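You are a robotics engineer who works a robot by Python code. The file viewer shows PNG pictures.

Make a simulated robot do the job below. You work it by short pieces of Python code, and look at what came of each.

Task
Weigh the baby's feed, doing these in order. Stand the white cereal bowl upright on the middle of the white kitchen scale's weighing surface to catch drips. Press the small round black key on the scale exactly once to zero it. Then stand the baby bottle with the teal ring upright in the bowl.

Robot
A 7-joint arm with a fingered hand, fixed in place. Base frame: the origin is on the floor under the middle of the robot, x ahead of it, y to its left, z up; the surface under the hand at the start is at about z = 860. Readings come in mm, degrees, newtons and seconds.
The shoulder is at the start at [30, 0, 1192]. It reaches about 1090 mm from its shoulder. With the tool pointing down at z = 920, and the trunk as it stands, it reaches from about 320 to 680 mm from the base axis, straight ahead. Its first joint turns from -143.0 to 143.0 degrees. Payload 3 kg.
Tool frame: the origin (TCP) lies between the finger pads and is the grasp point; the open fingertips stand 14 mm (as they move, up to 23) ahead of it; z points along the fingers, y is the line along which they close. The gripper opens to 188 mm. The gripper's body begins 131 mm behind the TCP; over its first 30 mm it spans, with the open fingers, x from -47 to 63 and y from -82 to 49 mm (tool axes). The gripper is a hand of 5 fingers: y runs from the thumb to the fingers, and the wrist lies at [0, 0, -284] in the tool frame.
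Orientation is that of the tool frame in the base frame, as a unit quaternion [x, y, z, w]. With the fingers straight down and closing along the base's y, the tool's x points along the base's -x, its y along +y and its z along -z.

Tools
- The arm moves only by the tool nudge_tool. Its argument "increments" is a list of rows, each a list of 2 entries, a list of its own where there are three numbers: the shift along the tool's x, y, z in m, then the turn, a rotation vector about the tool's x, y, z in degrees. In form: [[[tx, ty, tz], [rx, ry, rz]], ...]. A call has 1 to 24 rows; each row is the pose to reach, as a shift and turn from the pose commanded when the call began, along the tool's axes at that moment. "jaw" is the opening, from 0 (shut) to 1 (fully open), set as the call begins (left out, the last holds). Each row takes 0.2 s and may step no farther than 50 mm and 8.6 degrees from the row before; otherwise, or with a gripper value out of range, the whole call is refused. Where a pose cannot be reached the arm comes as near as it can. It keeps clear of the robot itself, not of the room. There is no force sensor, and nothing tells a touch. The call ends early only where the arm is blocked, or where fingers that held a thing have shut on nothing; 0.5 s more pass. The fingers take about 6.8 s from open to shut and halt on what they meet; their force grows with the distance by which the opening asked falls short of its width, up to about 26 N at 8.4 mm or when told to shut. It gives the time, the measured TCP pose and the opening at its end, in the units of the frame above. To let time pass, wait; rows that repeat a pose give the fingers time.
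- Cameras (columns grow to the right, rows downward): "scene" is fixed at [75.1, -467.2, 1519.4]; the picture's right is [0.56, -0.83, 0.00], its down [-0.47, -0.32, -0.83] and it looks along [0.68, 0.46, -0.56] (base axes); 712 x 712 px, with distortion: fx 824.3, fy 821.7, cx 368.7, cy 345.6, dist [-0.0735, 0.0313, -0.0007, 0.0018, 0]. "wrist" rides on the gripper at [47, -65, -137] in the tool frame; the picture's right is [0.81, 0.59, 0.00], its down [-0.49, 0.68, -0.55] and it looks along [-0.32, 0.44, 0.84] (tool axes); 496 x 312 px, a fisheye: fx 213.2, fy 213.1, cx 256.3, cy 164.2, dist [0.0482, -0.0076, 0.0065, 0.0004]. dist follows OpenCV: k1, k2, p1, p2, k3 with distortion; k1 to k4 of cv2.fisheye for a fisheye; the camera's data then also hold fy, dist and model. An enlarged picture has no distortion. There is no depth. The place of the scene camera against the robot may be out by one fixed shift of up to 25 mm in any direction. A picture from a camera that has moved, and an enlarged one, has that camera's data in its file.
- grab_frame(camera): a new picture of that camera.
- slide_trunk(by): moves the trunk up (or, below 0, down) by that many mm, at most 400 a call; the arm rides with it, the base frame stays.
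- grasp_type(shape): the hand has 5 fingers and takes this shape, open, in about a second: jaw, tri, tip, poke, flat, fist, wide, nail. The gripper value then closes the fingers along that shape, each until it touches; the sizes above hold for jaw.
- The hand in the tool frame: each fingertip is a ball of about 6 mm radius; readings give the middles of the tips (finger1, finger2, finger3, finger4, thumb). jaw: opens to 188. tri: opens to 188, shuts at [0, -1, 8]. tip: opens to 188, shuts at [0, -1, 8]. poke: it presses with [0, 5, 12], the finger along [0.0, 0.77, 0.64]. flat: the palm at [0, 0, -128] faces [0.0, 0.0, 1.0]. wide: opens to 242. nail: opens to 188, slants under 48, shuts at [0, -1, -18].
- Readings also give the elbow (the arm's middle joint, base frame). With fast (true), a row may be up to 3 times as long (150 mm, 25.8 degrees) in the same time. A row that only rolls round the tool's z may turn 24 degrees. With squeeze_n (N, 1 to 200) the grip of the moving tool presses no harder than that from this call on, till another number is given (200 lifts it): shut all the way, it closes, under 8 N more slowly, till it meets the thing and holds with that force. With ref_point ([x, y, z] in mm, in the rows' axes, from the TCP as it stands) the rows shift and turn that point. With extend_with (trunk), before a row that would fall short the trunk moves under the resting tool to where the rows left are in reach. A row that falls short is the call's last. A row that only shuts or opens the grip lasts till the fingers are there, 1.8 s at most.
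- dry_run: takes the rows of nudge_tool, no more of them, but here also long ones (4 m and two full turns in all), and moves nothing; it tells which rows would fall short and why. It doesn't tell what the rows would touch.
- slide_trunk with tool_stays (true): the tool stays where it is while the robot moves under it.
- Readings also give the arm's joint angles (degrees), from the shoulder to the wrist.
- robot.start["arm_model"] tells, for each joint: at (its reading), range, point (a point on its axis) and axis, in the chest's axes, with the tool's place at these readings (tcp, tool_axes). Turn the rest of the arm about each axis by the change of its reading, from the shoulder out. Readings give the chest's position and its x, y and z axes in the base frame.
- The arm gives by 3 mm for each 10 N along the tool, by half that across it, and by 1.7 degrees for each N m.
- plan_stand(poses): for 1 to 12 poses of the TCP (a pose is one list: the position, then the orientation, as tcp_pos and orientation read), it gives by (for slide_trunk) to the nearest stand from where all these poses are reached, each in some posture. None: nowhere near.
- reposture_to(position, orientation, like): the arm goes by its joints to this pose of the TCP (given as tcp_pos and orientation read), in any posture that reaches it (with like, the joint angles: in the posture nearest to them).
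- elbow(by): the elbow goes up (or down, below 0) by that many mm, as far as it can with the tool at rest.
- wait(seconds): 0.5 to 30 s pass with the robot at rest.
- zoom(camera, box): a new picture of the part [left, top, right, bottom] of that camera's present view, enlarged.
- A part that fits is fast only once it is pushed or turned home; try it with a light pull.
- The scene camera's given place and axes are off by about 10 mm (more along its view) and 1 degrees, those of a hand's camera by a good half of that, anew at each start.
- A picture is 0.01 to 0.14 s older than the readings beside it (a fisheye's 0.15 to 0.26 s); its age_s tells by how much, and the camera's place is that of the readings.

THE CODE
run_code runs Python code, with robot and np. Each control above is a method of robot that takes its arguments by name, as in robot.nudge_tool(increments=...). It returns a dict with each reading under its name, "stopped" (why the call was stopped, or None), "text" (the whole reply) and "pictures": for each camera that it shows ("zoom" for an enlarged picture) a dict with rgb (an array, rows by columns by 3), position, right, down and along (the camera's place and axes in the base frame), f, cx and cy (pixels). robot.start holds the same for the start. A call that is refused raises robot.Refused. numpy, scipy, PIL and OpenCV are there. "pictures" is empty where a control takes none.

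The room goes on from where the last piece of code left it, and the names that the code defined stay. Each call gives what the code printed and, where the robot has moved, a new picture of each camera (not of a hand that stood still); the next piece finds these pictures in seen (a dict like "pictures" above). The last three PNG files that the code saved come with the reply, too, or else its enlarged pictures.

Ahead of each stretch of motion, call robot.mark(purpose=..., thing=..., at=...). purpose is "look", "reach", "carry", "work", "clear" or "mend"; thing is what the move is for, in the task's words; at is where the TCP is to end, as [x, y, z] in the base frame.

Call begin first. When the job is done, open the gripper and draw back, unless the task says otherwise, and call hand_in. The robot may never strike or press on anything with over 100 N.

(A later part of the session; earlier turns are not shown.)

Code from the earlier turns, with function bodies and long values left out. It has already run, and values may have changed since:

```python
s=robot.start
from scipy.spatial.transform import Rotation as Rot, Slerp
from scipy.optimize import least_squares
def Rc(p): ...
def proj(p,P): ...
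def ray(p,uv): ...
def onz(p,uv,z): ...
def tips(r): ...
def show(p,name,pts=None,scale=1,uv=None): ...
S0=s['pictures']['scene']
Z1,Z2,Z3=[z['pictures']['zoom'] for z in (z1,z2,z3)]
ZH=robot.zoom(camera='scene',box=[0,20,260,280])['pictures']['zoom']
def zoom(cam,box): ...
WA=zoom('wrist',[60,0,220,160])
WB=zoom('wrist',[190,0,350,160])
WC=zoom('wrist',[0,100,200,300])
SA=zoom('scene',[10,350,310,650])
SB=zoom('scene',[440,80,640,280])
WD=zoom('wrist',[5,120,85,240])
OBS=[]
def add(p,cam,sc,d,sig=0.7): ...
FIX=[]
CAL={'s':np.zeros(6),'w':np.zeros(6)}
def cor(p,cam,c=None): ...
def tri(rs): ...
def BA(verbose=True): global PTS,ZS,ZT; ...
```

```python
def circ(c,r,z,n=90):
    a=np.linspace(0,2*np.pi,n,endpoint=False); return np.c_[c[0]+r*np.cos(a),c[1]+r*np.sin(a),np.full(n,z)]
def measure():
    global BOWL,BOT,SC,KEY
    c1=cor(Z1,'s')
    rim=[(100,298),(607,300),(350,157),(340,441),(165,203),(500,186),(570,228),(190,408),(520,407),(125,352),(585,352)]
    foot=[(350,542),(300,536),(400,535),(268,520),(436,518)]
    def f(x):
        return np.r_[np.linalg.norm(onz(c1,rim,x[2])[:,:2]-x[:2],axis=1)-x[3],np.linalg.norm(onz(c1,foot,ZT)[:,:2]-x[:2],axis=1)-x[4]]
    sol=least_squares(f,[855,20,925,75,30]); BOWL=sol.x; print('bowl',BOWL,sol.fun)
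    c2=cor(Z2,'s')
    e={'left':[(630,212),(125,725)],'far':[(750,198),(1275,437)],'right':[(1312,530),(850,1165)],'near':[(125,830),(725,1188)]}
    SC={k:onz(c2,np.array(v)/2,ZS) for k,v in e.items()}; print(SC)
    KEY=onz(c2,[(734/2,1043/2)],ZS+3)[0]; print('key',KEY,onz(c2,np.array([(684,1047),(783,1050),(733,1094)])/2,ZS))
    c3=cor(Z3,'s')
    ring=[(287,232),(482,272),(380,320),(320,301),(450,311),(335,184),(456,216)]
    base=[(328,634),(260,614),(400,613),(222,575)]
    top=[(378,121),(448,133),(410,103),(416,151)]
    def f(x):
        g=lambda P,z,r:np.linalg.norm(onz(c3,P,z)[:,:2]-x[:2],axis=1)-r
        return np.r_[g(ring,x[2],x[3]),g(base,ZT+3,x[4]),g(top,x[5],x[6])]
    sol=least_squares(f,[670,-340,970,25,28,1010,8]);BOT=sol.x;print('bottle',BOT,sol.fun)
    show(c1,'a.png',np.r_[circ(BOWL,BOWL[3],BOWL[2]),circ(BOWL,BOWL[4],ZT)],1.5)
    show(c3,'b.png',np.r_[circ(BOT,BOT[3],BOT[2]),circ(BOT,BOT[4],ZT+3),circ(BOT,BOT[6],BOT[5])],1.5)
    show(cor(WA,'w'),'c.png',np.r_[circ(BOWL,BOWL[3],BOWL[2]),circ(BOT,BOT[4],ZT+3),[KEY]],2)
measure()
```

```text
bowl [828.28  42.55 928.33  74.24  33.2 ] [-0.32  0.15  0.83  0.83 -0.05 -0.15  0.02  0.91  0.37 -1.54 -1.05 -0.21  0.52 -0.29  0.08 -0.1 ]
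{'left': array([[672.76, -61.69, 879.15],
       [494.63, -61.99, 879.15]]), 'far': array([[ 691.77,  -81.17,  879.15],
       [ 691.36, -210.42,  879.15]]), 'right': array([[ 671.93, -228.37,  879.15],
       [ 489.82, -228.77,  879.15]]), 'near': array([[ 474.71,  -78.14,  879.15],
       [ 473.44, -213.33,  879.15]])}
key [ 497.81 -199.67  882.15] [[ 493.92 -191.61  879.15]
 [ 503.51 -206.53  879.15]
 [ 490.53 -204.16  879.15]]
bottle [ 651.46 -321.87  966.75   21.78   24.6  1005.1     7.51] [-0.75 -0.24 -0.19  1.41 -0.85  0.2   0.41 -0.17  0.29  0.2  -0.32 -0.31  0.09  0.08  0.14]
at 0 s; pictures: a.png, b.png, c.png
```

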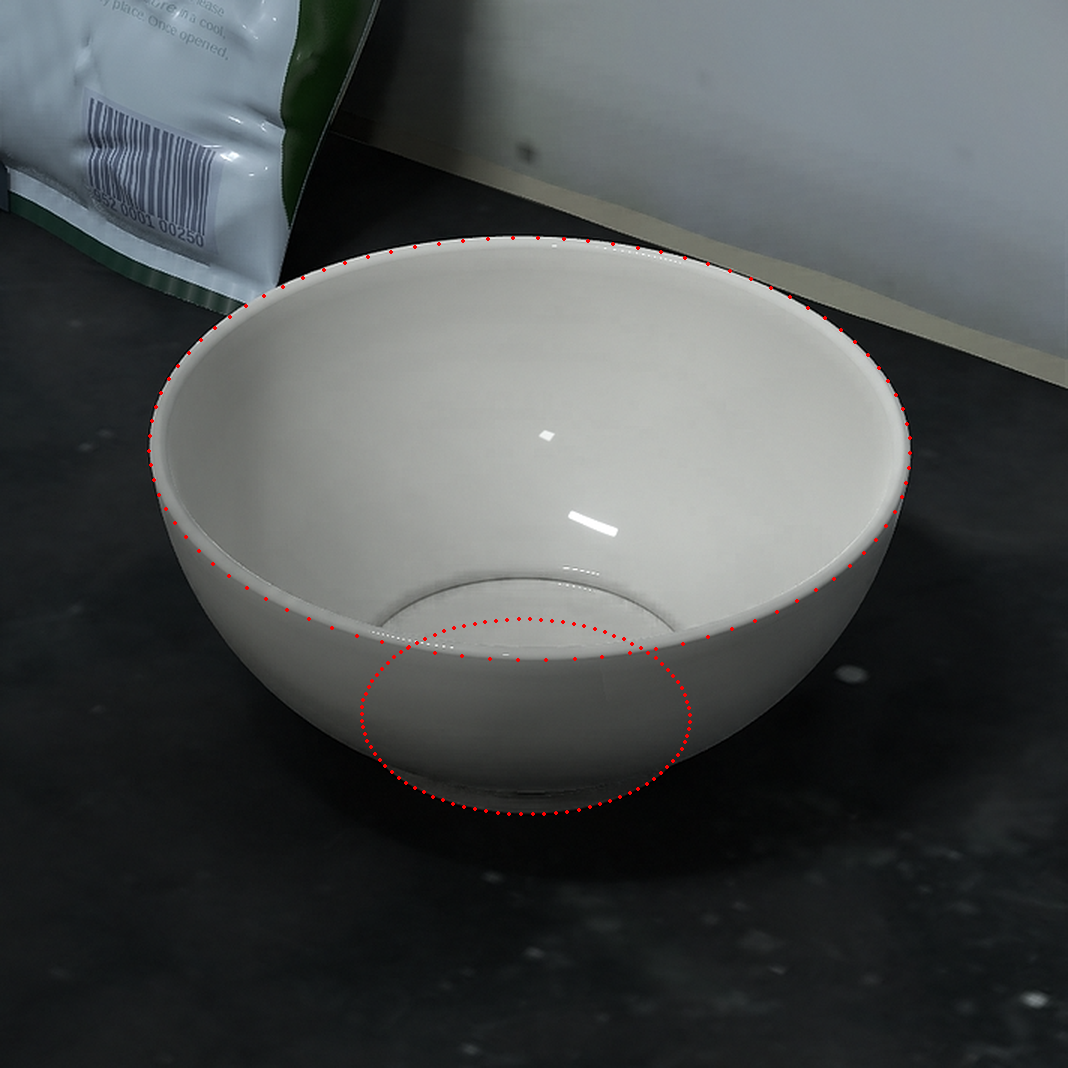

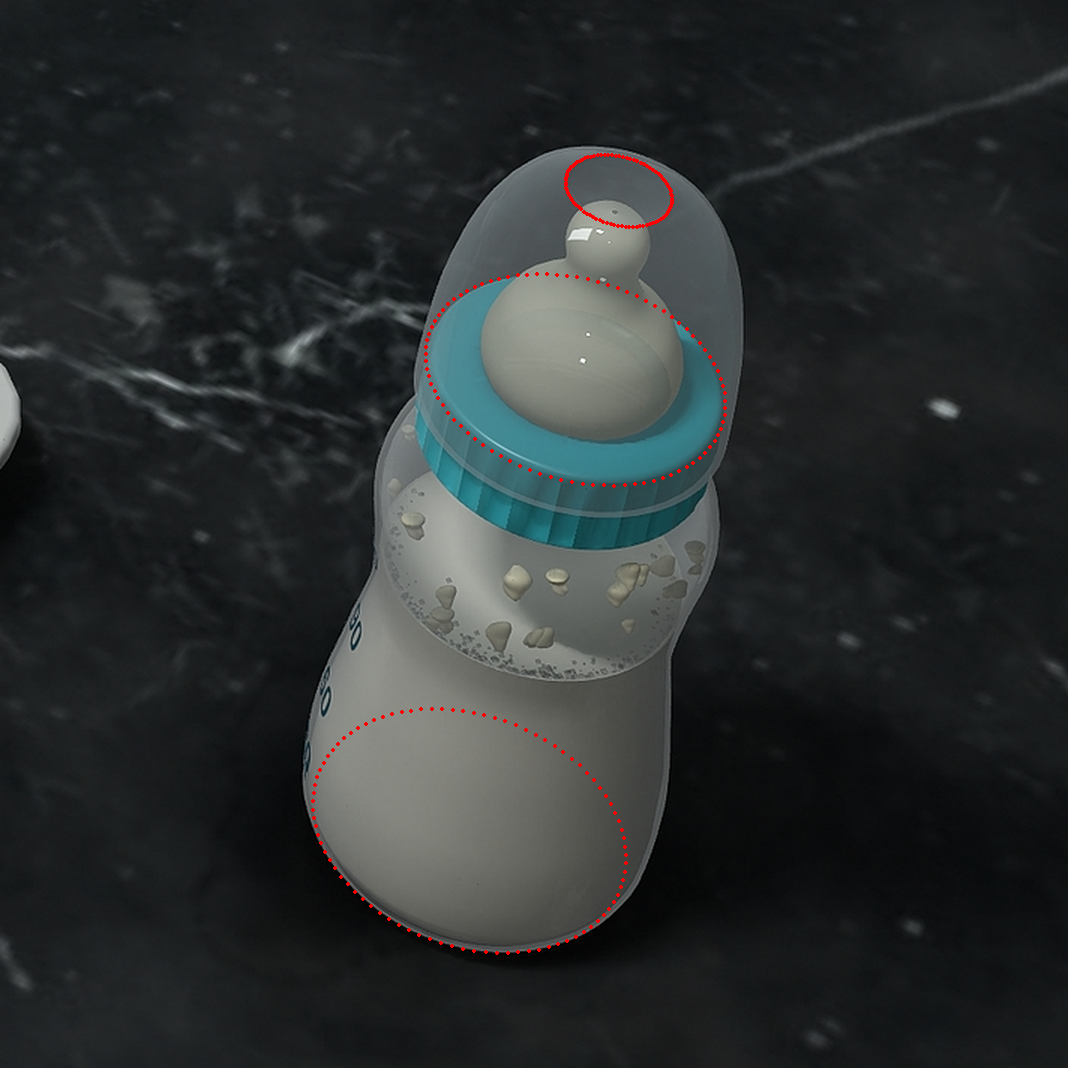

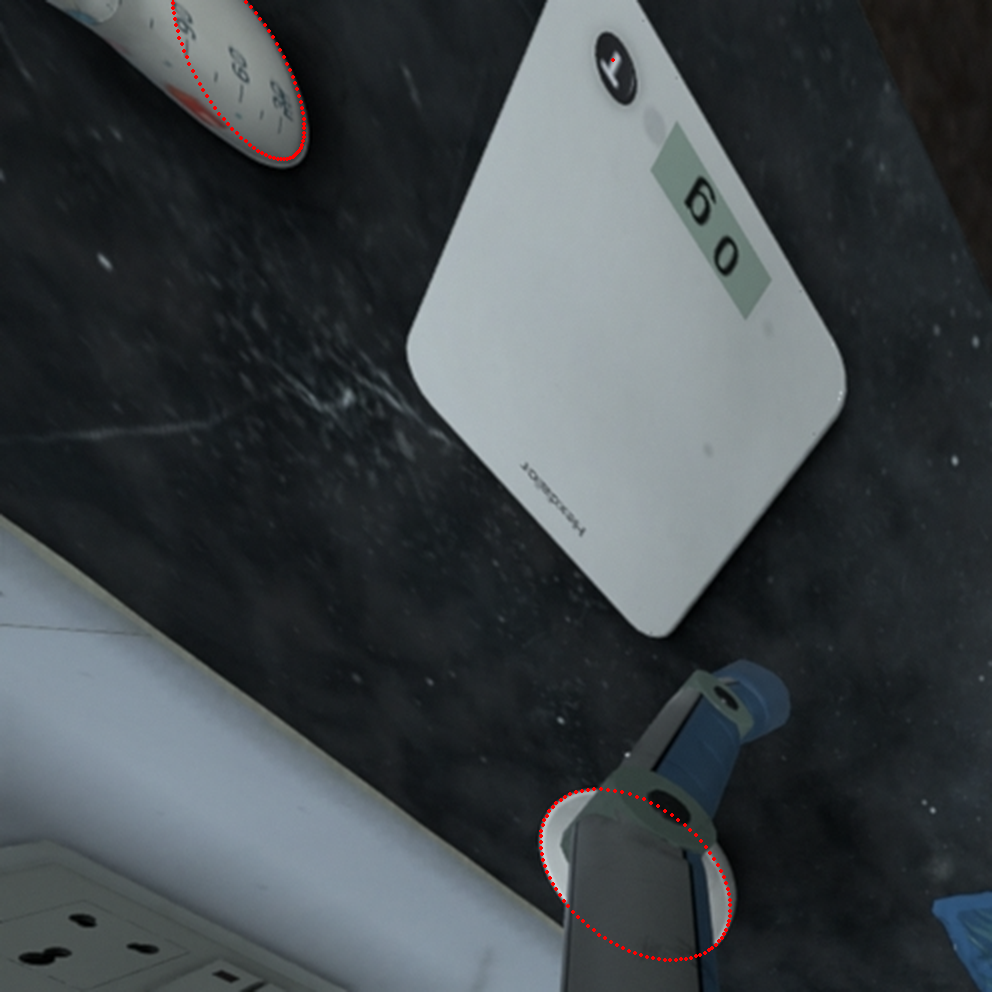

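```python
RD=Rot.from_quat([0,1,0,0])
def ori(yaw=0,tilt=0,az=0):
    # tool z leans by tilt toward azimuth az
    a=np.radians(az); ax=np.array([np.sin(a),-np.cos(a),0])
    return Rot.from_rotvec(ax*np.radians(tilt))*Rot.from_euler('z',yaw,degrees=True)*RD
print(ori(0,10,0).apply([0,0,1]))
for t in (0,5,10,15,20,25,30):
    try: r=robot.plan_stand(poses=[[827,42,915]+list(ori(0,t,3).as_quat())]); print(t,r['text'])
    except Exception as e: print(t,e)
for P in ([651,-322,960],[651,-322,1070],[590,-145,935],[590,-145,1070],[498,-200,890],[755,40,915]):
    print(P,robot.plan_stand(poses=[P+list(ori().as_quat())])['text'])
```

```text
[ 0.17  0.   -0.98]
0 by: None
5 by: None
10 by: None
15 by: None
20 by: None
25 by: None
30 by: 0.0
[651, -322, 960] by: None
[651, -322, 1070] by: None
[590, -145, 935] by: 0.0
[590, -145, 1070] by: 0.0
[498, -200, 890] by: 0.0
[755, 40, 915] by: None
at 0 s; pictures: scene, wrist
```

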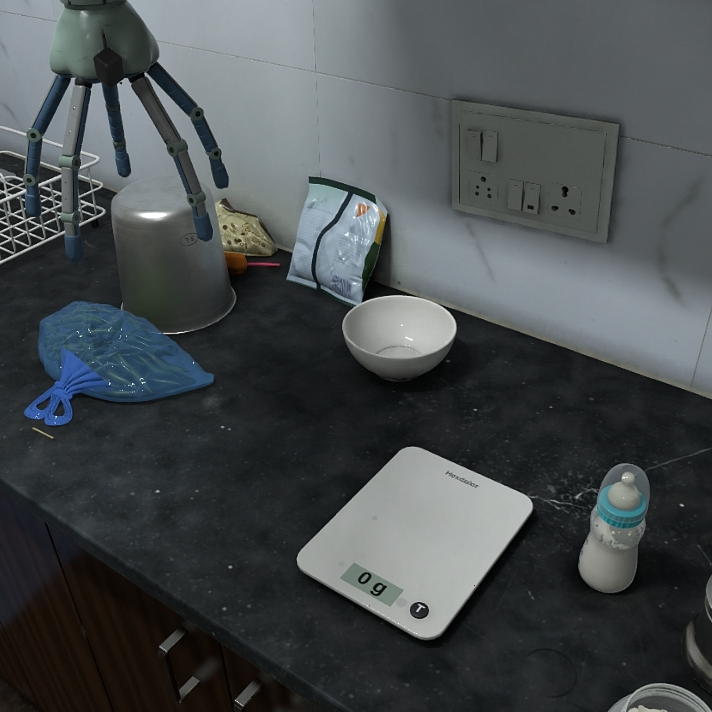

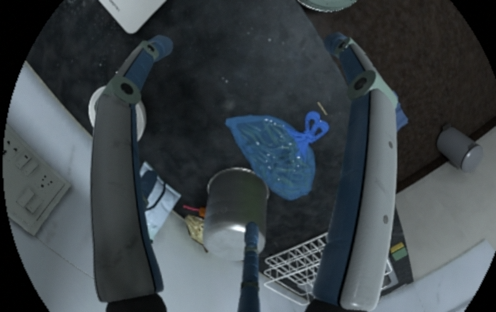

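```python
cH=cor(ZH,'s'); R0=Rot.from_quat(s['orientation']); P0=np.array(s['tcp_pos'])
for i,uvs in ((1,[(268,240),(150,476),(138,658),(151,786)]),(3,[(630,205),(810,398),(882,558),(911,679)]),(4,[(565,245),(735,535),(812,742),(846,888)])):
    t=np.array(s['fingertips'][i]); e=np.r_[t[:2]/np.linalg.norm(t[:2]),0]; n=np.cross(e,[0,0,1])
    o=R0.inv().apply(cH['position']-P0); v=R0.inv().apply(ray(cH,np.array(uvs)/1.5))
    X=o+v*(-(o@n)/(v@n))[:,None]; print(i,np.c_[X@e,X[:,2]].round(1).tolist())
# profile from silhouettes: max radius at each z that stays inside the silhouette rays
def profile(c,cen,sil,zs):
    return np.array([[z,np.linalg.norm(onz(c,sil,z)[:,:2]-cen,axis=1).min()] for z in zs])
sil=np.array([(150,450),(153,490),(163,530),(180,575),(205,620),(240,665),(285,707),(330,738),(375,759)])/1.5
sil2=np.array([(910,455),(907,490),(897,535),(880,577),(853,625),(818,668),(775,707),(725,741),(683,761)])/1.5
print(np.c_[profile(cor(Z1,'s'),BOWL[:2],sil,np.arange(928,865,-5)),profile(cor(Z1,'s'),BOWL[:2],sil2,np.arange(928,865,-5))[:,1]])
for yaw in (-90,90):
  for t in (20,30,40,45,50):
    print(yaw,t,robot.plan_stand(poses=[[755,38,912]+list(ori(yaw+3,t,3).as_quat()),[520,-128,930]+list(ori(yaw-14,t,-14).as_quat()),[520,-128,980]+list(ori(yaw-14,t,-14).as_quat())])['text'])
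```

```text
1 [[40.4, -124.9], [80.0, -70.9], [93.9, -25.8], [99.1, 7.9]]
3 [[43.5, -124.3], [81.7, -70.9], [95.6, -26.3], [99.6, 7.9]]
4 [[39.8, -129.8], [80.9, -72.9], [96.5, -27.2], [101.1, 8.5]]
[[928.    73.93  74.31]
 [923.    73.89  74.18]
 [918.    73.09  73.61]
 [913.    72.14  72.42]
 [908.    70.34  70.87]
 [903.    68.19  68.65]
 [898.    65.64  65.91]
 [893.    62.59  62.68]
 [888.    58.58  58.89]
 [883.    53.64  54.04]
 [878.    48.3   48.87]
 [873.    43.34  44.09]
 [868.    38.88  39.86]]
-90 20 by: 0.0
-90 30 by: 0.0
-90 40 by: 0.0
-90 45 by: 100.0
-90 50 by: 100.0
90 20 by: 0.0
90 30 by: 0.0
90 40 by: 0.0
90 45 by: 100.0
90 50 by: 100.0
at 0 s; pictures: scene, wrist
```

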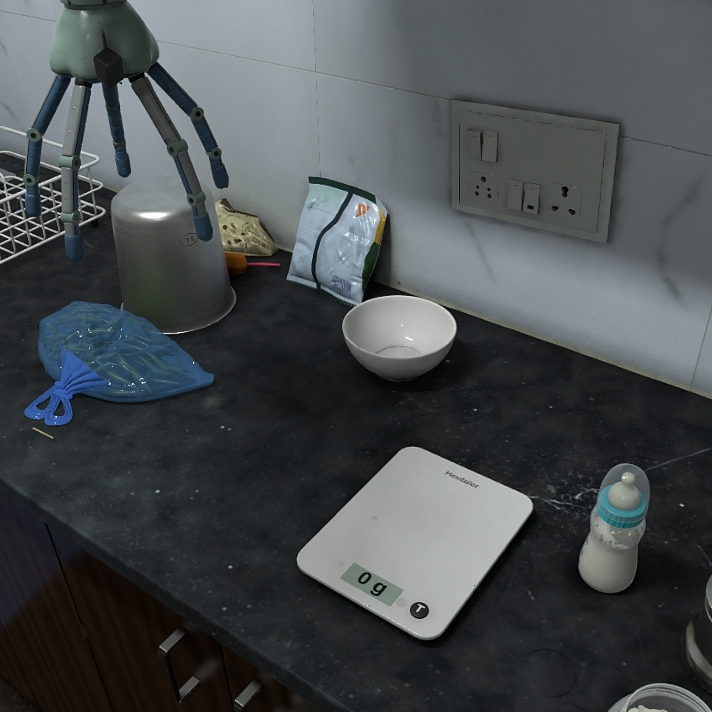

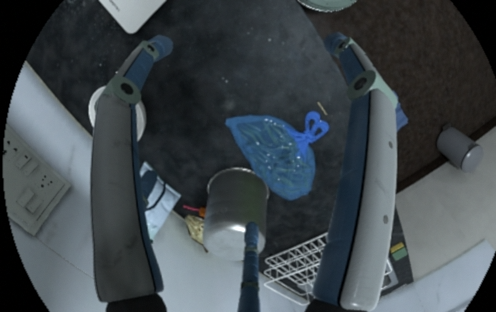

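```python
from scipy.interpolate import PchipInterpolator
CMD=[np.array([548.1,177.3,1178.5]),Rot.from_quat(s['orientation'])]
def rows_of(poses):
    P,R=CMD
    return [[(R.inv().apply(np.array(p)-P)/1000).tolist(),np.degrees((R.inv()*r).as_rotvec()).tolist()] for p,r in poses]
def ease(n,a=1.0):
    u=np.arange(1,n+1)/n; return a*(3*u**2-2*u**3)+(1-a)*u
def bez(ctrl,R1,n,a=0.8,rs=(0,1)):
    C=np.array([CMD[0]]+[np.array(c,float) for c in ctrl]); sl=Slerp([0,1],Rot.concatenate([CMD[1],R1])); out=[]
    for u in ease(n,a):
        Q=C.copy()
        while len(Q)>1: Q=Q[:-1]*(1-u)+Q[1:]*u
        out.append((Q[0],sl(float(np.clip((u-rs[0])/(rs[1]-rs[0]),0,1)))))
    return out
def steps(poses):
    L=[tuple(CMD)]+poses
    return max(np.linalg.norm(b[0]-a[0]) for a,b in zip(L,L[1:])),max(np.degrees((a[1].inv()*b[1]).magnitude()) for a,b in zip(L,L[1:]))
def go(poses,**k):
    global last
    last=robot.nudge_tool(increments=rows_of(poses),**k); print(last['text'])
    if last['stopped']: CMD[:]=[np.array(last['tcp_pos']),Rot.from_quat(last['orientation'])]; print('STOPPED',last['stopped'])
    else: CMD[:]=[np.array(poses[-1][0],float),poses[-1][1]]
    print('cmd',CMD[0],'err',np.array(last['tcp_pos'])-CMD[0],np.degrees((CMD[1].inv()*Rot.from_quat(last['orientation'])).as_rotvec()))
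    return last
def dry(poses): print(robot.dry_run(increments=rows_of(poses))['text'])
def hv(az): return np.array([np.cos(np.radians(az)),np.sin(np.radians(az)),0])
UP=np.array([0,0,1.])
def pinch(c,zm,az,t=40):
    R=ori(az-90,t,az); return np.r_[c[:2],zm]-67*hv(az)-R.apply([0,-1,9]),R
G,RG=pinch(BOWL,905,3); PRE=G+65*UP-33*hv(3)
print(G,PRE,RG.apply([0,1,0]))
path=bez([[600,90,1130],PRE+60*UP-35*hv(3),PRE],RG,24,rs=(0,.92)); print(steps(path)); dry(path)
for az in (-14,-35,-45):
    Q,RQ=pinch([592,-145],923,az)
    dry([(PRE,RG),(G,RG),(G+60*UP,RG),(Q+40*UP,RQ),(Q,RQ),(Q+65*UP-33*hv(az),RQ)])
print(onz(cor(S0,'s'),[[214,378],[180,333],[235,297],[360,305],[288,280]],ZT+2))
```

```text
[756.36  38.78 912.54] [723.4   37.06 977.54] [0.76 0.04 0.64]
(np.float64(19.501682770772767), np.float64(5.9543173552104935))
every row is in reach
fingertips at the last pose, as now bent (base frame): [[700.0, 131.0, 952.0], [787.0, 100.0, 1024.0], [793.0, -18.0, 1024.0], [710.0, -58.0, 952.0], [652.0, 34.0, 907.0]]
would fall short: row 6 (row 6: joint 4 at its end (1 is at the shoulder); short by 38.0 mm and 0.0 degrees; the last pose is in reach with the trunk moved by 100.0 mm; with extend_with the robot looks for a place from which the rows are in reach)
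fingertips at the last pose, as now bent (base frame): [[495.0, -22.0, 969.0], [569.0, -78.0, 1042.0], [541.0, -193.0, 1041.0], [449.0, -207.0, 969.0], [421.0, -102.0, 925.0]]
every row is in reach
fingertips at the last pose, as now bent (base frame): [[545.0, 4.0, 970.0], [595.0, -75.0, 1042.0], [527.0, -171.0, 1042.0], [436.0, -151.0, 969.0], [447.0, -43.0, 925.0]]
every row is in reach
fingertips at the last pose, as now bent (base frame): [[572.0, 10.0, 970.0], [607.0, -76.0, 1042.0], [523.0, -159.0, 1041.0], [437.0, -124.0, 969.0], [467.0, -20.0, 925.0]]
[[666.94 229.15 862.98]
 [716.99 345.14 862.98]
 [834.94 347.07 862.98]
 [923.83 175.29 862.98]
 [920.19 312.61 862.98]]
at 0 s; pictures: scene, wrist
```

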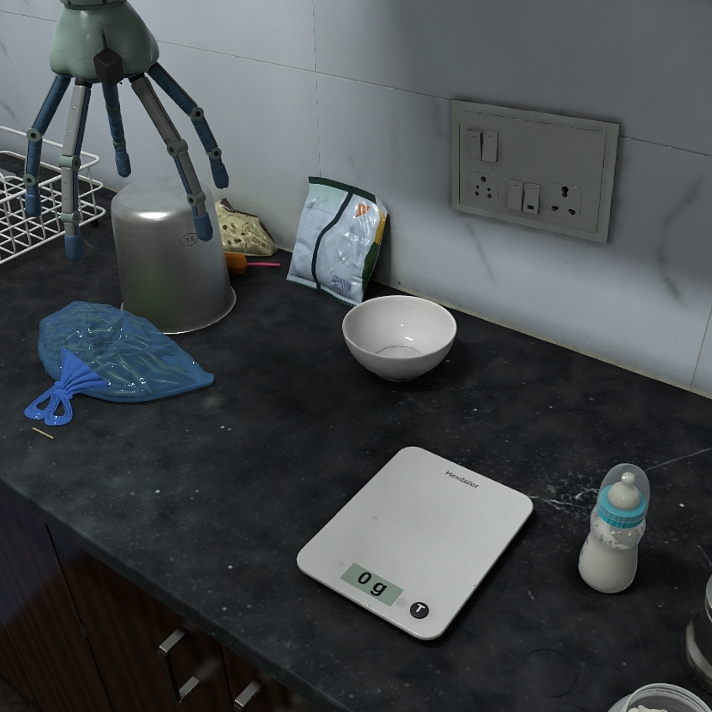

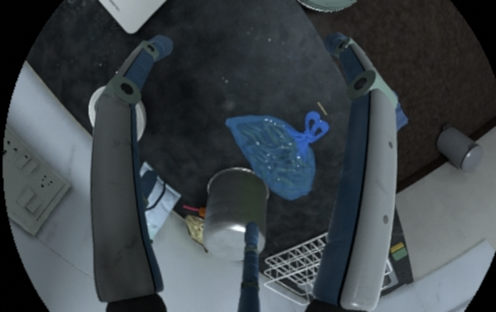

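```python
robot.mark(purpose='reach',thing='white cereal bowl',at=G.round().tolist())
r=robot.grasp_type(shape='tri'); print(r['fingertips'])
r1=go(path,jaw=0.26)
print(tips(r1))
```

```text
[[136.9, -44.8, -18.1], [58.9, 80.2, 8.5], [-59.3, 80.9, 8.9], [-136.8, -44.8, -18.1], [0.4, -100.1, 8.0]]
t: 6.2
tcp_pos: [723.6, 37.6, 978.9]
orientation: [0.647, 0.68, 0.249, 0.238]
opening: 49.1
shape: tri
fingertips: [[136.9, -44.9, -16.7], [18.1, 25.0, 7.0], [-18.3, 25.4, 6.5], [-138.2, -44.8, -18.4], [-0.5, -30.8, 7.9]]
joint angles: [-30.8, 21.1, 26.7, 19.2, 21.2, -2.5, -51.3]
elbow: [398.8, 5.2, 1385.7]
joints allow a turn about the tool's z of: [330.0, -340.0]
trunk travel left (down, up): [-300.0, 190.0]
chest position: [0.5, -1.1, 1277.2]
chest axes: [[1.0, 0.0, 0.0], [0.0, 1.0, 0.0], [0.0, 0.0, 1.0]]
cmd [723.4   37.06 977.54] err [0.2  0.54 1.36] [-0.3  -0.18  0.08]
[[ 671.88  172.1   962.39]
 [ 746.27   56.85  989.71]
 [ 748.05   20.5   990.4 ]
 [ 684.38 -102.72  964.16]
 [ 705.27   36.16  952.95]]
at 6 s; pictures: scene, wrist
```

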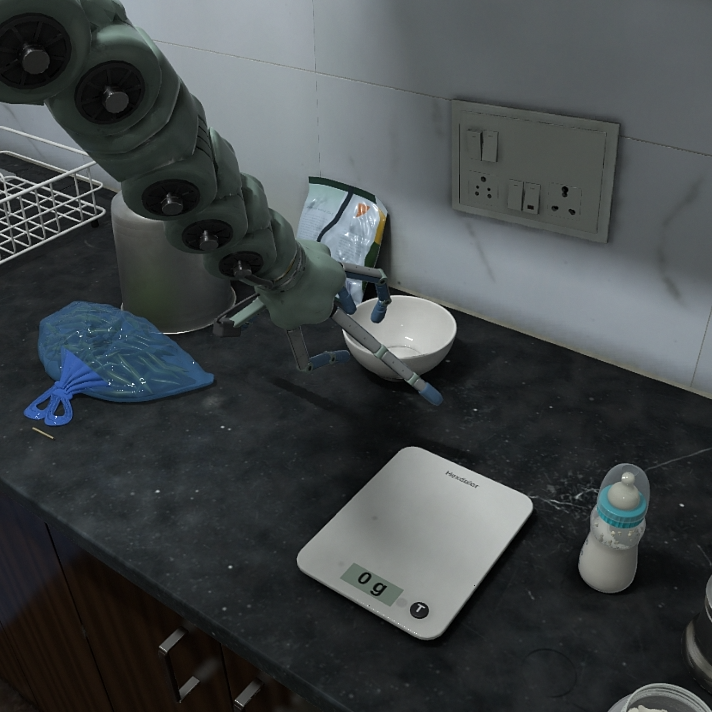

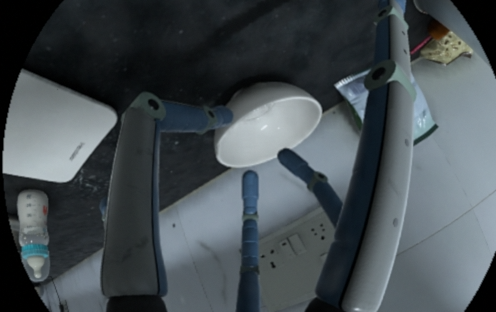

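```python
W1=seen['wrist']; S1=seen['scene']
SC1=zoom('scene',[280,250,470,440]); WE=zoom('wrist',[190,40,340,190]); WF=zoom('wrist',[70,50,350,300])
known=np.array(list(PTS.values()))
def front(p,P):
    P=np.array(P); return P[(P-p['position'])@p['along']>20]
show(cor(SC1,'s'),'a.png',tips(r1),2)
for n,p in (('b',WE),('c',WF)):
    q=cor(p,'w'); show(q,n+'.png',front(q,np.r_[known,circ(BOWL,BOWL[3],BOWL[2],40),circ(BOWL,BOWL[4],ZT,20),tips(r1)]),2.5)
print({n:((proj(cor(WF,'w'),P)[0]+.5)*2.5).round().tolist() for n,P in PTS.items()})
```

```text
{'h5': [1119.0, 794.0], 'hi': [987.0, 811.0], 'hl': [948.0, 838.0], 'hr': [918.0, 854.0], 'ht': [952.0, 887.0], 'm': [315.0, 2317.0], 's1': [-587.0, 144.0], 's2': [-3621.0, -689.0], 'sA': [-2747.0, -343.0], 'sB': [-2294.0, 197.0], 'sC': [-3990.0, -44.0], 'sD': [-5928.0, -1176.0], 't1': [859.0, -1492.0], 't10': [725.0, 2130.0], 't11': [268.0, 717.0], 't2': [790.0, -1308.0], 't3': [1875.0, 3606.0], 't4': [5980.0, 11423.0], 't5': [3901.0, 6473.0], 't6': [1452.0, 2715.0], 't7': [4635.0, 3283.0], 't8': [3388.0, 1975.0], 't9': [4588.0, 2421.0]}
at 6 s; pictures: a.png, b.png, c.png
```

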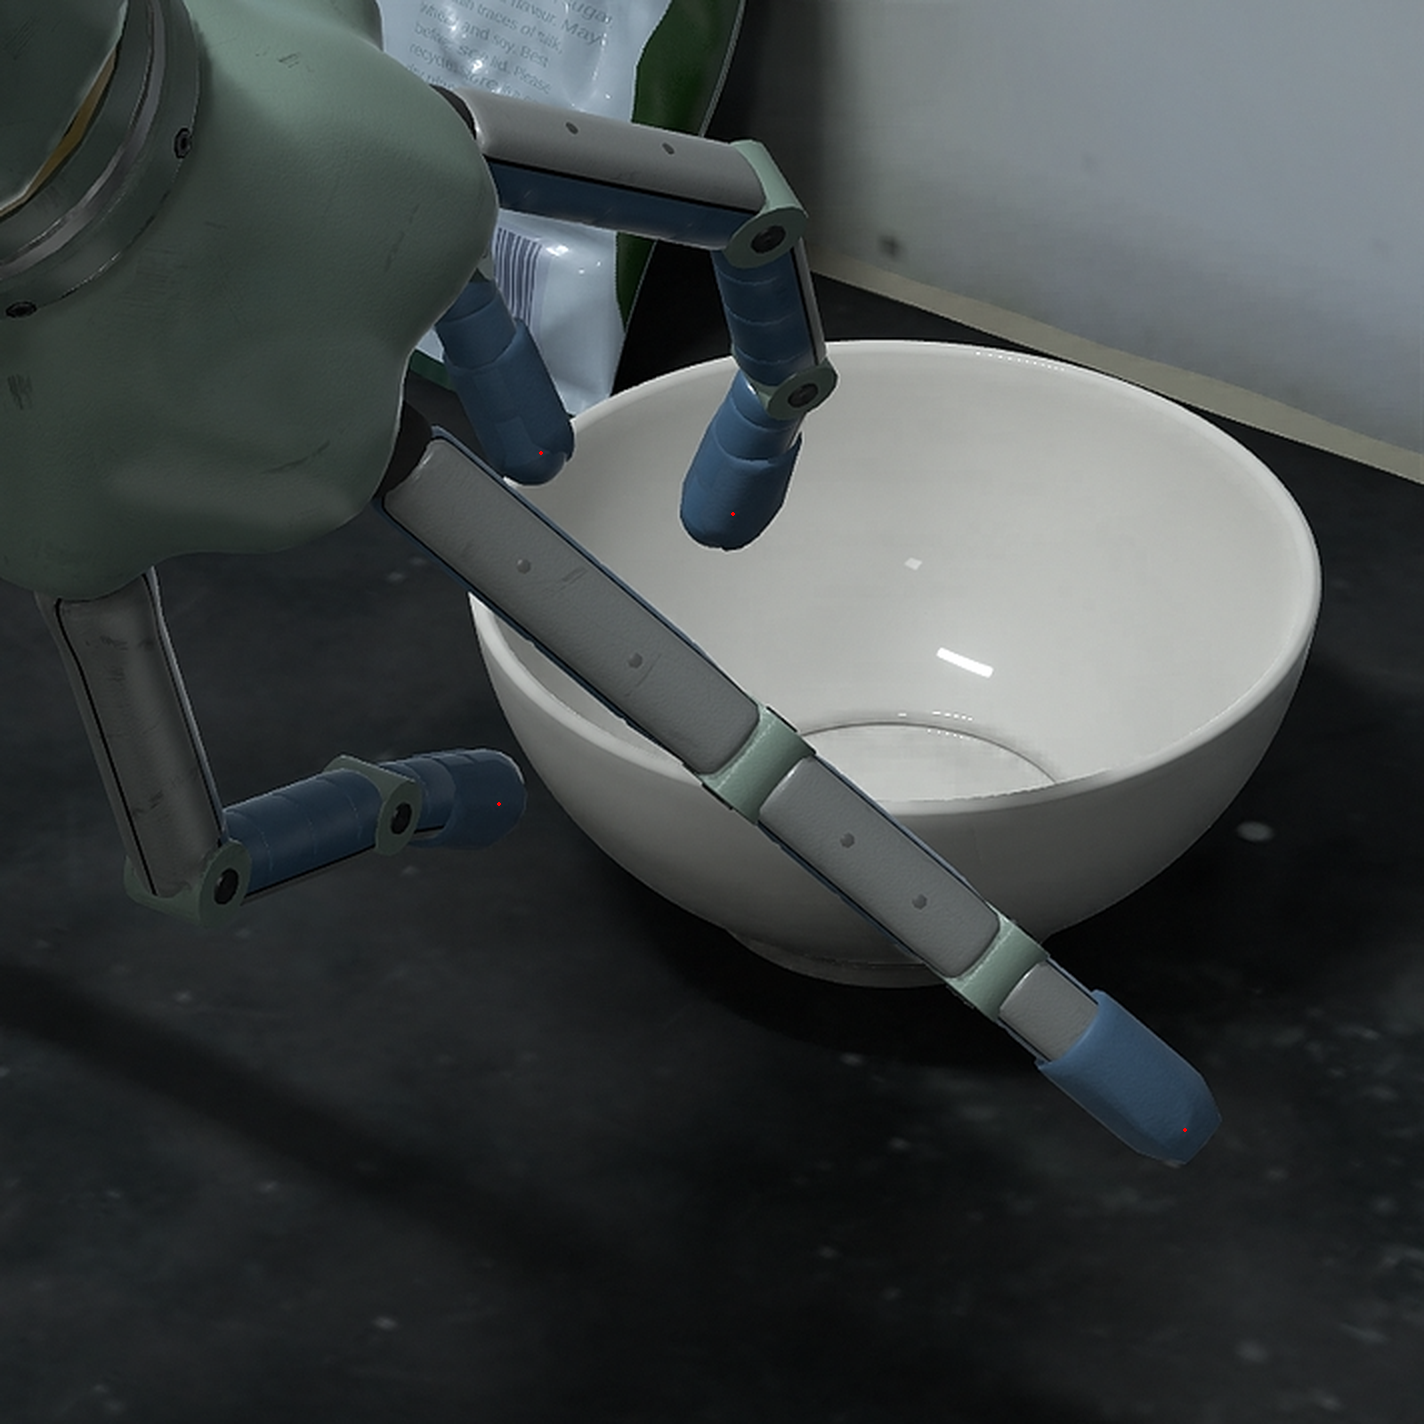

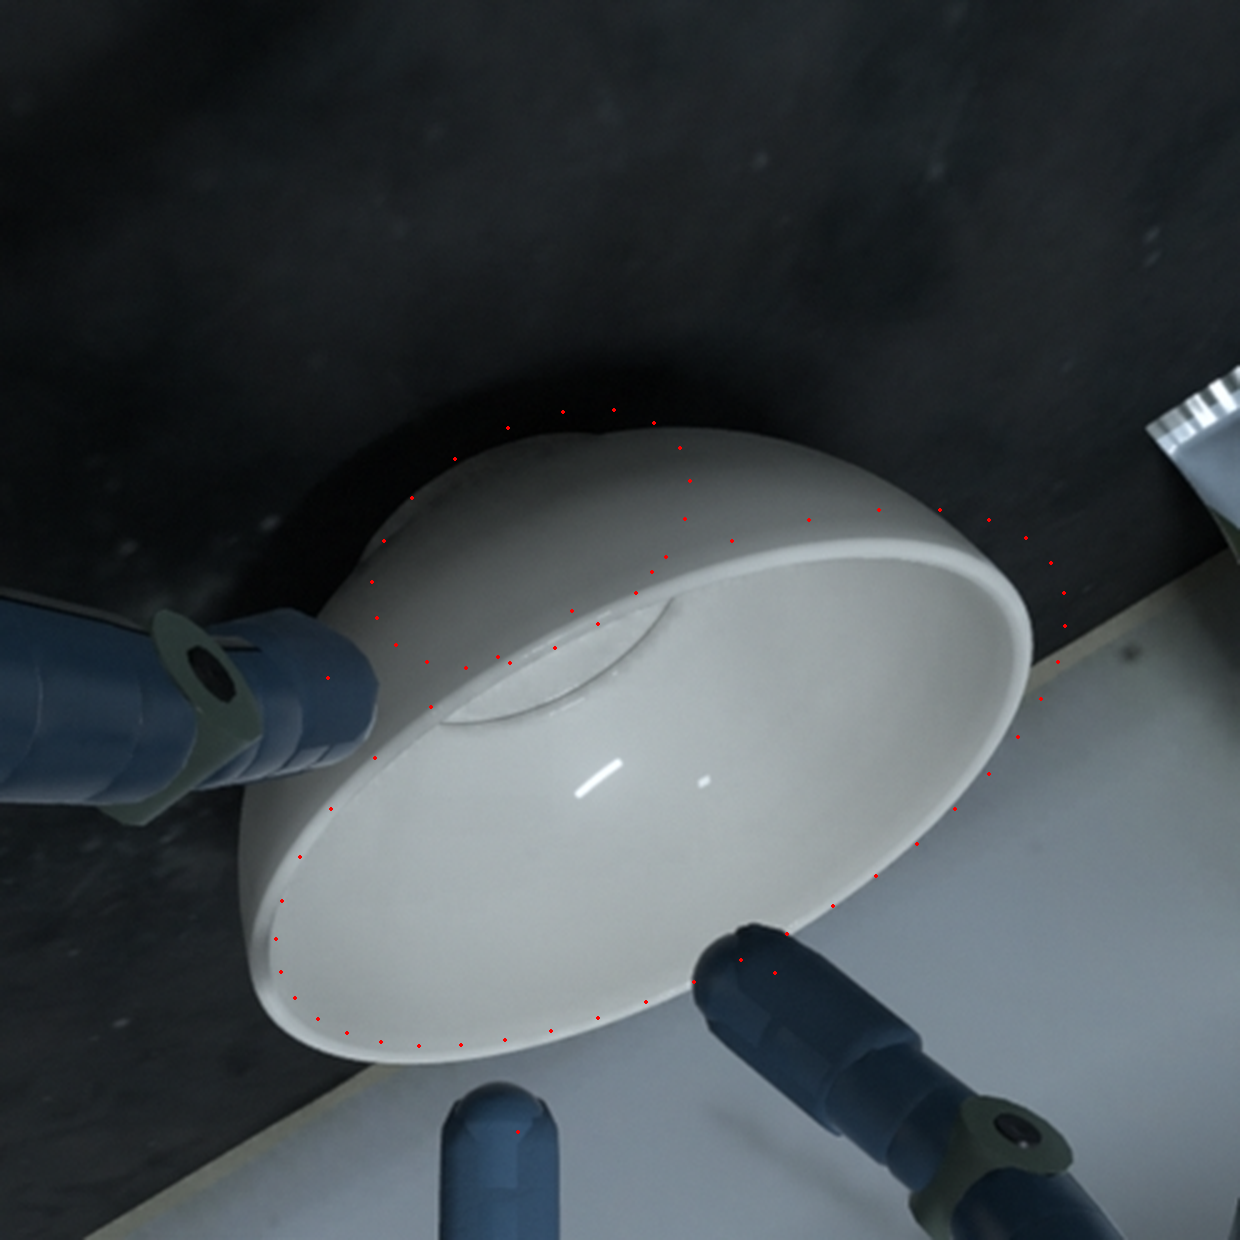

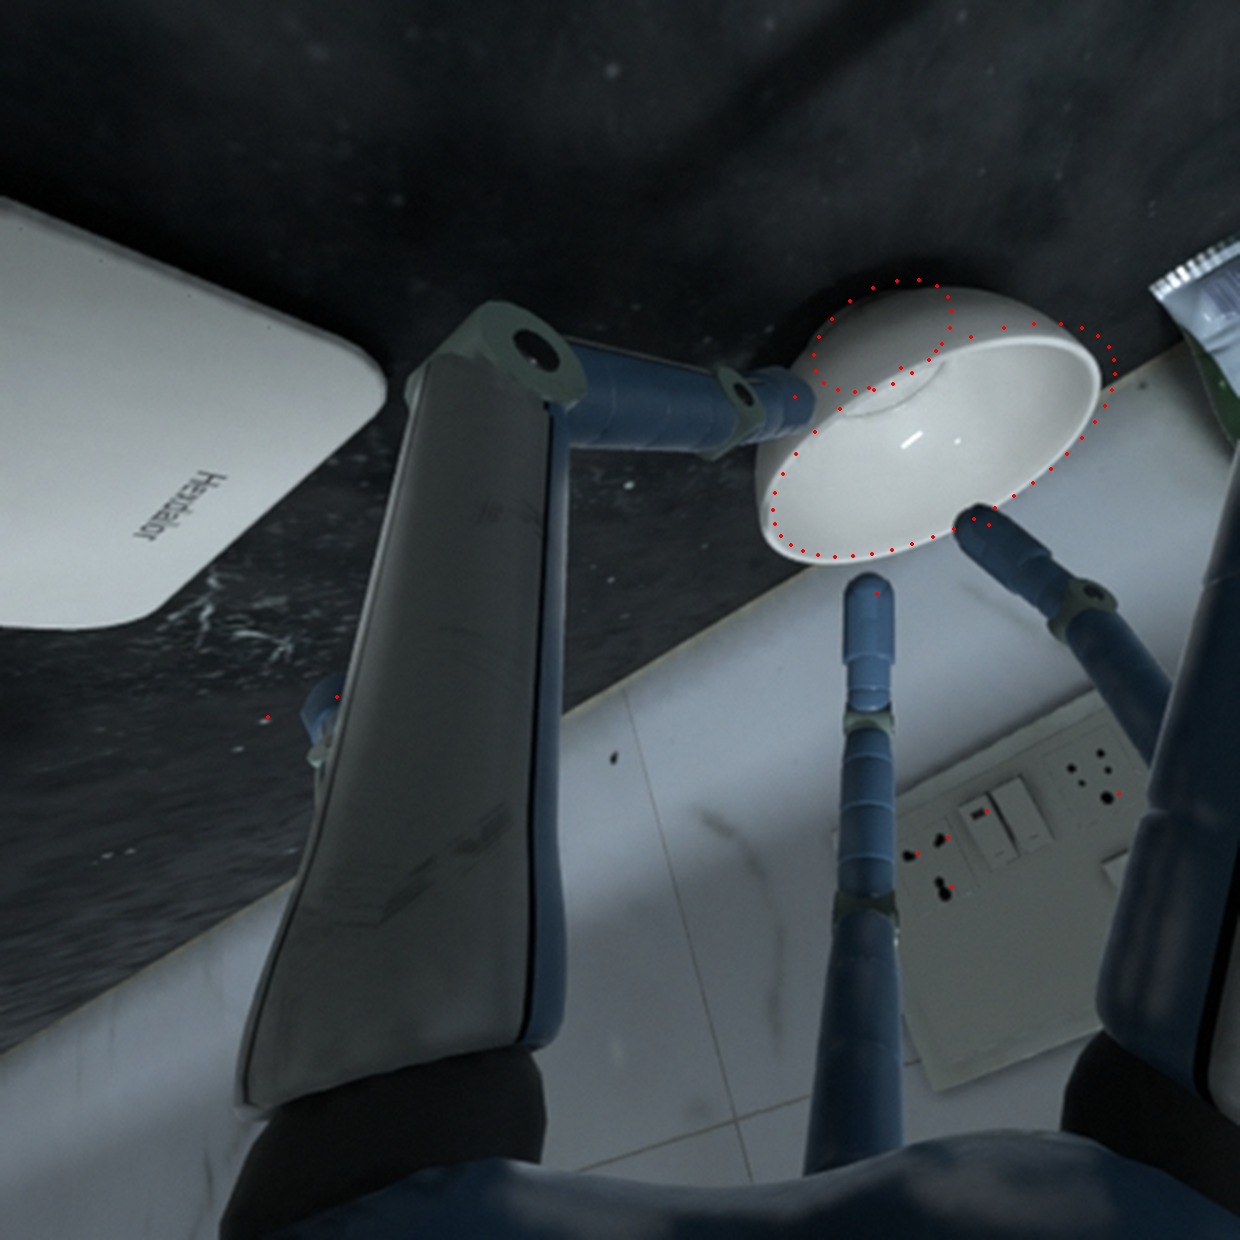

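```python
add(WF,'w',2.5,dict(h5=(1107,798),hi=(979,812),hl=(940,840),hr=(909,856),ht=(943,889),t11=(264,721),wd=(1142,385),sH=(211,481)))
add(WE,'w',2.5,dict(wd=(1131,653)),1.5); add(Z1,'s',1,dict(wd=(351,102)),1.5)
add(Z2,'s',2,dict(sH=(884,331)),1.2); add(WA,'w',2,dict(sH=(578,527)),1)
T1=tips(r1)
for i,uv in ((1,(538,452)),(2,(729,515)),(3,(1184,1128)),(4,(494,800))): FIX.append((SC1,'s',T1[i],np.array(uv)/2,4))
for i,uv in ((1,(741,978)),(2,(499,1127)),(4,(325,692))): FIX.append((WE,'w',T1[i],np.array(uv)/2.5,3))
BA()
measure()
def joints(c,r,i,uvs):
    R0=Rot.from_quat(r['orientation']); P0=np.array(r['tcp_pos'])
    t=np.array(r['fingertips'][i]); e=np.r_[t[:2]/np.linalg.norm(t[:2]),0]; n=np.cross(e,[0,0,1])
    o=R0.inv().apply(c['position']-P0); v=R0.inv().apply(ray(c,uvs))
    X=o+v*(-(o@n)/(v@n))[:,None]; print(i,np.c_[X@e,X[:,2]].round(1).tolist(),(R0.apply(X)+P0).round().tolist())
joints(cor(SC1,'s'),r1,4,np.array([(188,872),(378,802),(494,800)])/2)
joints(cor(SC1,'s'),r1,2,np.array([(752,205),(785,370),(729,515)])/2)
q=cor(WE,'w'); show(q,'c.png',front(q,np.r_[circ(BOWL,BOWL[3],BOWL[2],60),circ(BOWL,BOWL[4],ZT,30),T1]),2.5)
```

```text
[-12.21 -10.88   3.59   0.74   1.41   0.14   4.95   4.1   -9.38   0.11  -0.23  -0.24 862.48 880.92]
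[3.39 2.22 1.85 0.13 0.21 0.1  0.65 0.59 1.04 0.12 0.14 0.15 0.74 0.76]
rms 0.3295300173445636 []
fix [ 1.42 -0.11  1.54  1.05  0.95  0.84  0.62  0.98  0.01  0.19 -0.12 -0.05 -0.24 -0.36 -1.4  -0.81  0.11 -0.07  1.41  0.36  0.75  0.9  -0.65  0.83]
h5 [ 988.4    16.03 1082.62] [1.88 1.3  0.96]
hi [ 984.19  -56.54 1062.99] [1.71 1.22 0.89]
hl [ 988.63  -88.19 1068.19] [1.68 1.24 0.84]
hr [ 988.78 -111.25 1069.66] [1.68 1.25 0.81]
ht [ 988.98  -98.19 1094.18] [1.71 1.26 0.81]
m [458.08 344.15 863.68] [1.38 1.34 1.28]
s1 [ 567.71 -101.12  880.82] [0.68 0.86 0.79]
s2 [ 498.09 -109.24  880.94] [0.69 1.02 0.79]
sA [ 506.08 -118.61  881.06] [0.71 1.01 0.8 ]
sB [ 506.62 -178.25  880.85] [0.81 1.09 0.79]
sC [ 483.32 -178.55  880.72] [0.82 1.15 0.8 ]
sD [ 482.75 -118.94  881.01] [0.71 1.07 0.8 ]
sH [ 669.74 -131.15  881.01] [0.75 0.81 0.77]
t1 [598.39 150.39 862.48] [0.83 0.65 0.77]
t10 [433.56 269.47 862.49] [1.16 1.04 0.77]
t11 [ 788.1  -359.59  862.44] [1.29 1.14 0.74]
t2 [600.32 140.84 862.49] [0.8  0.64 0.77]
t3 [473.65 133.65 862.49] [0.78 0.88 0.77]
t4 [500.18  97.18 862.46] [0.7  0.82 0.76]
t5 [488.52  93.57 862.46] [0.69 0.85 0.76]
t6 [454.58 154.33 862.47] [0.84 0.93 0.77]
t7 [441.29  -8.85 862.5 ] [0.65 1.07 0.77]
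t8 [399.52 -40.26 862.53] [0.68 1.22 0.77]
t9 [415.77 -57.58 862.49] [0.68 1.19 0.77]
wd [997.03 153.52 872.98] [2.86 1.57 1.76]
bowl [826.    40.05 930.2   74.61  33.39] [-0.3   0.18  0.82  0.8   0.04 -0.22 -0.02  0.84  0.44 -1.59 -0.98 -0.21  0.53 -0.31  0.11 -0.13]
{'left': array([[669.71, -65.03, 880.92],
       [490.76, -65.51, 880.92]]), 'far': array([[ 688.81,  -84.6 ,  880.92],
       [ 688.51, -214.57,  880.92]]), 'right': array([[ 669.02, -232.65,  880.92],
       [ 486.12, -233.29,  880.92]]), 'near': array([[ 470.76,  -81.79,  880.92],
       [ 469.64, -217.79,  880.92]])}
key [ 494.12 -204.01  883.92] [[ 490.2  -195.91  880.92]
 [ 499.85 -210.91  880.92]
 [ 486.8  -208.53  880.92]]
bottle [ 648.64 -326.74  968.97   21.88   24.66 1007.53    7.54] [-0.75 -0.22 -0.2   1.4  -0.83  0.2   0.4  -0.21  0.3   0.15 -0.23 -0.36  0.14  0.07  0.14]
4 [[68.5, -71.7], [42.7, -27.1], [31.0, 7.7]] [[625.0, 32.0, 989.0], [674.0, 34.0, 972.0], [705.0, 36.0, 953.0]]
2 [[67.5, -67.9], [54.0, -21.0], [31.2, 7.7]] [[723.0, -2.0, 1066.0], [745.0, 7.0, 1023.0], [749.0, 21.0, 989.0]]
at 6 s; pictures: a.png, b.png, c.png
```

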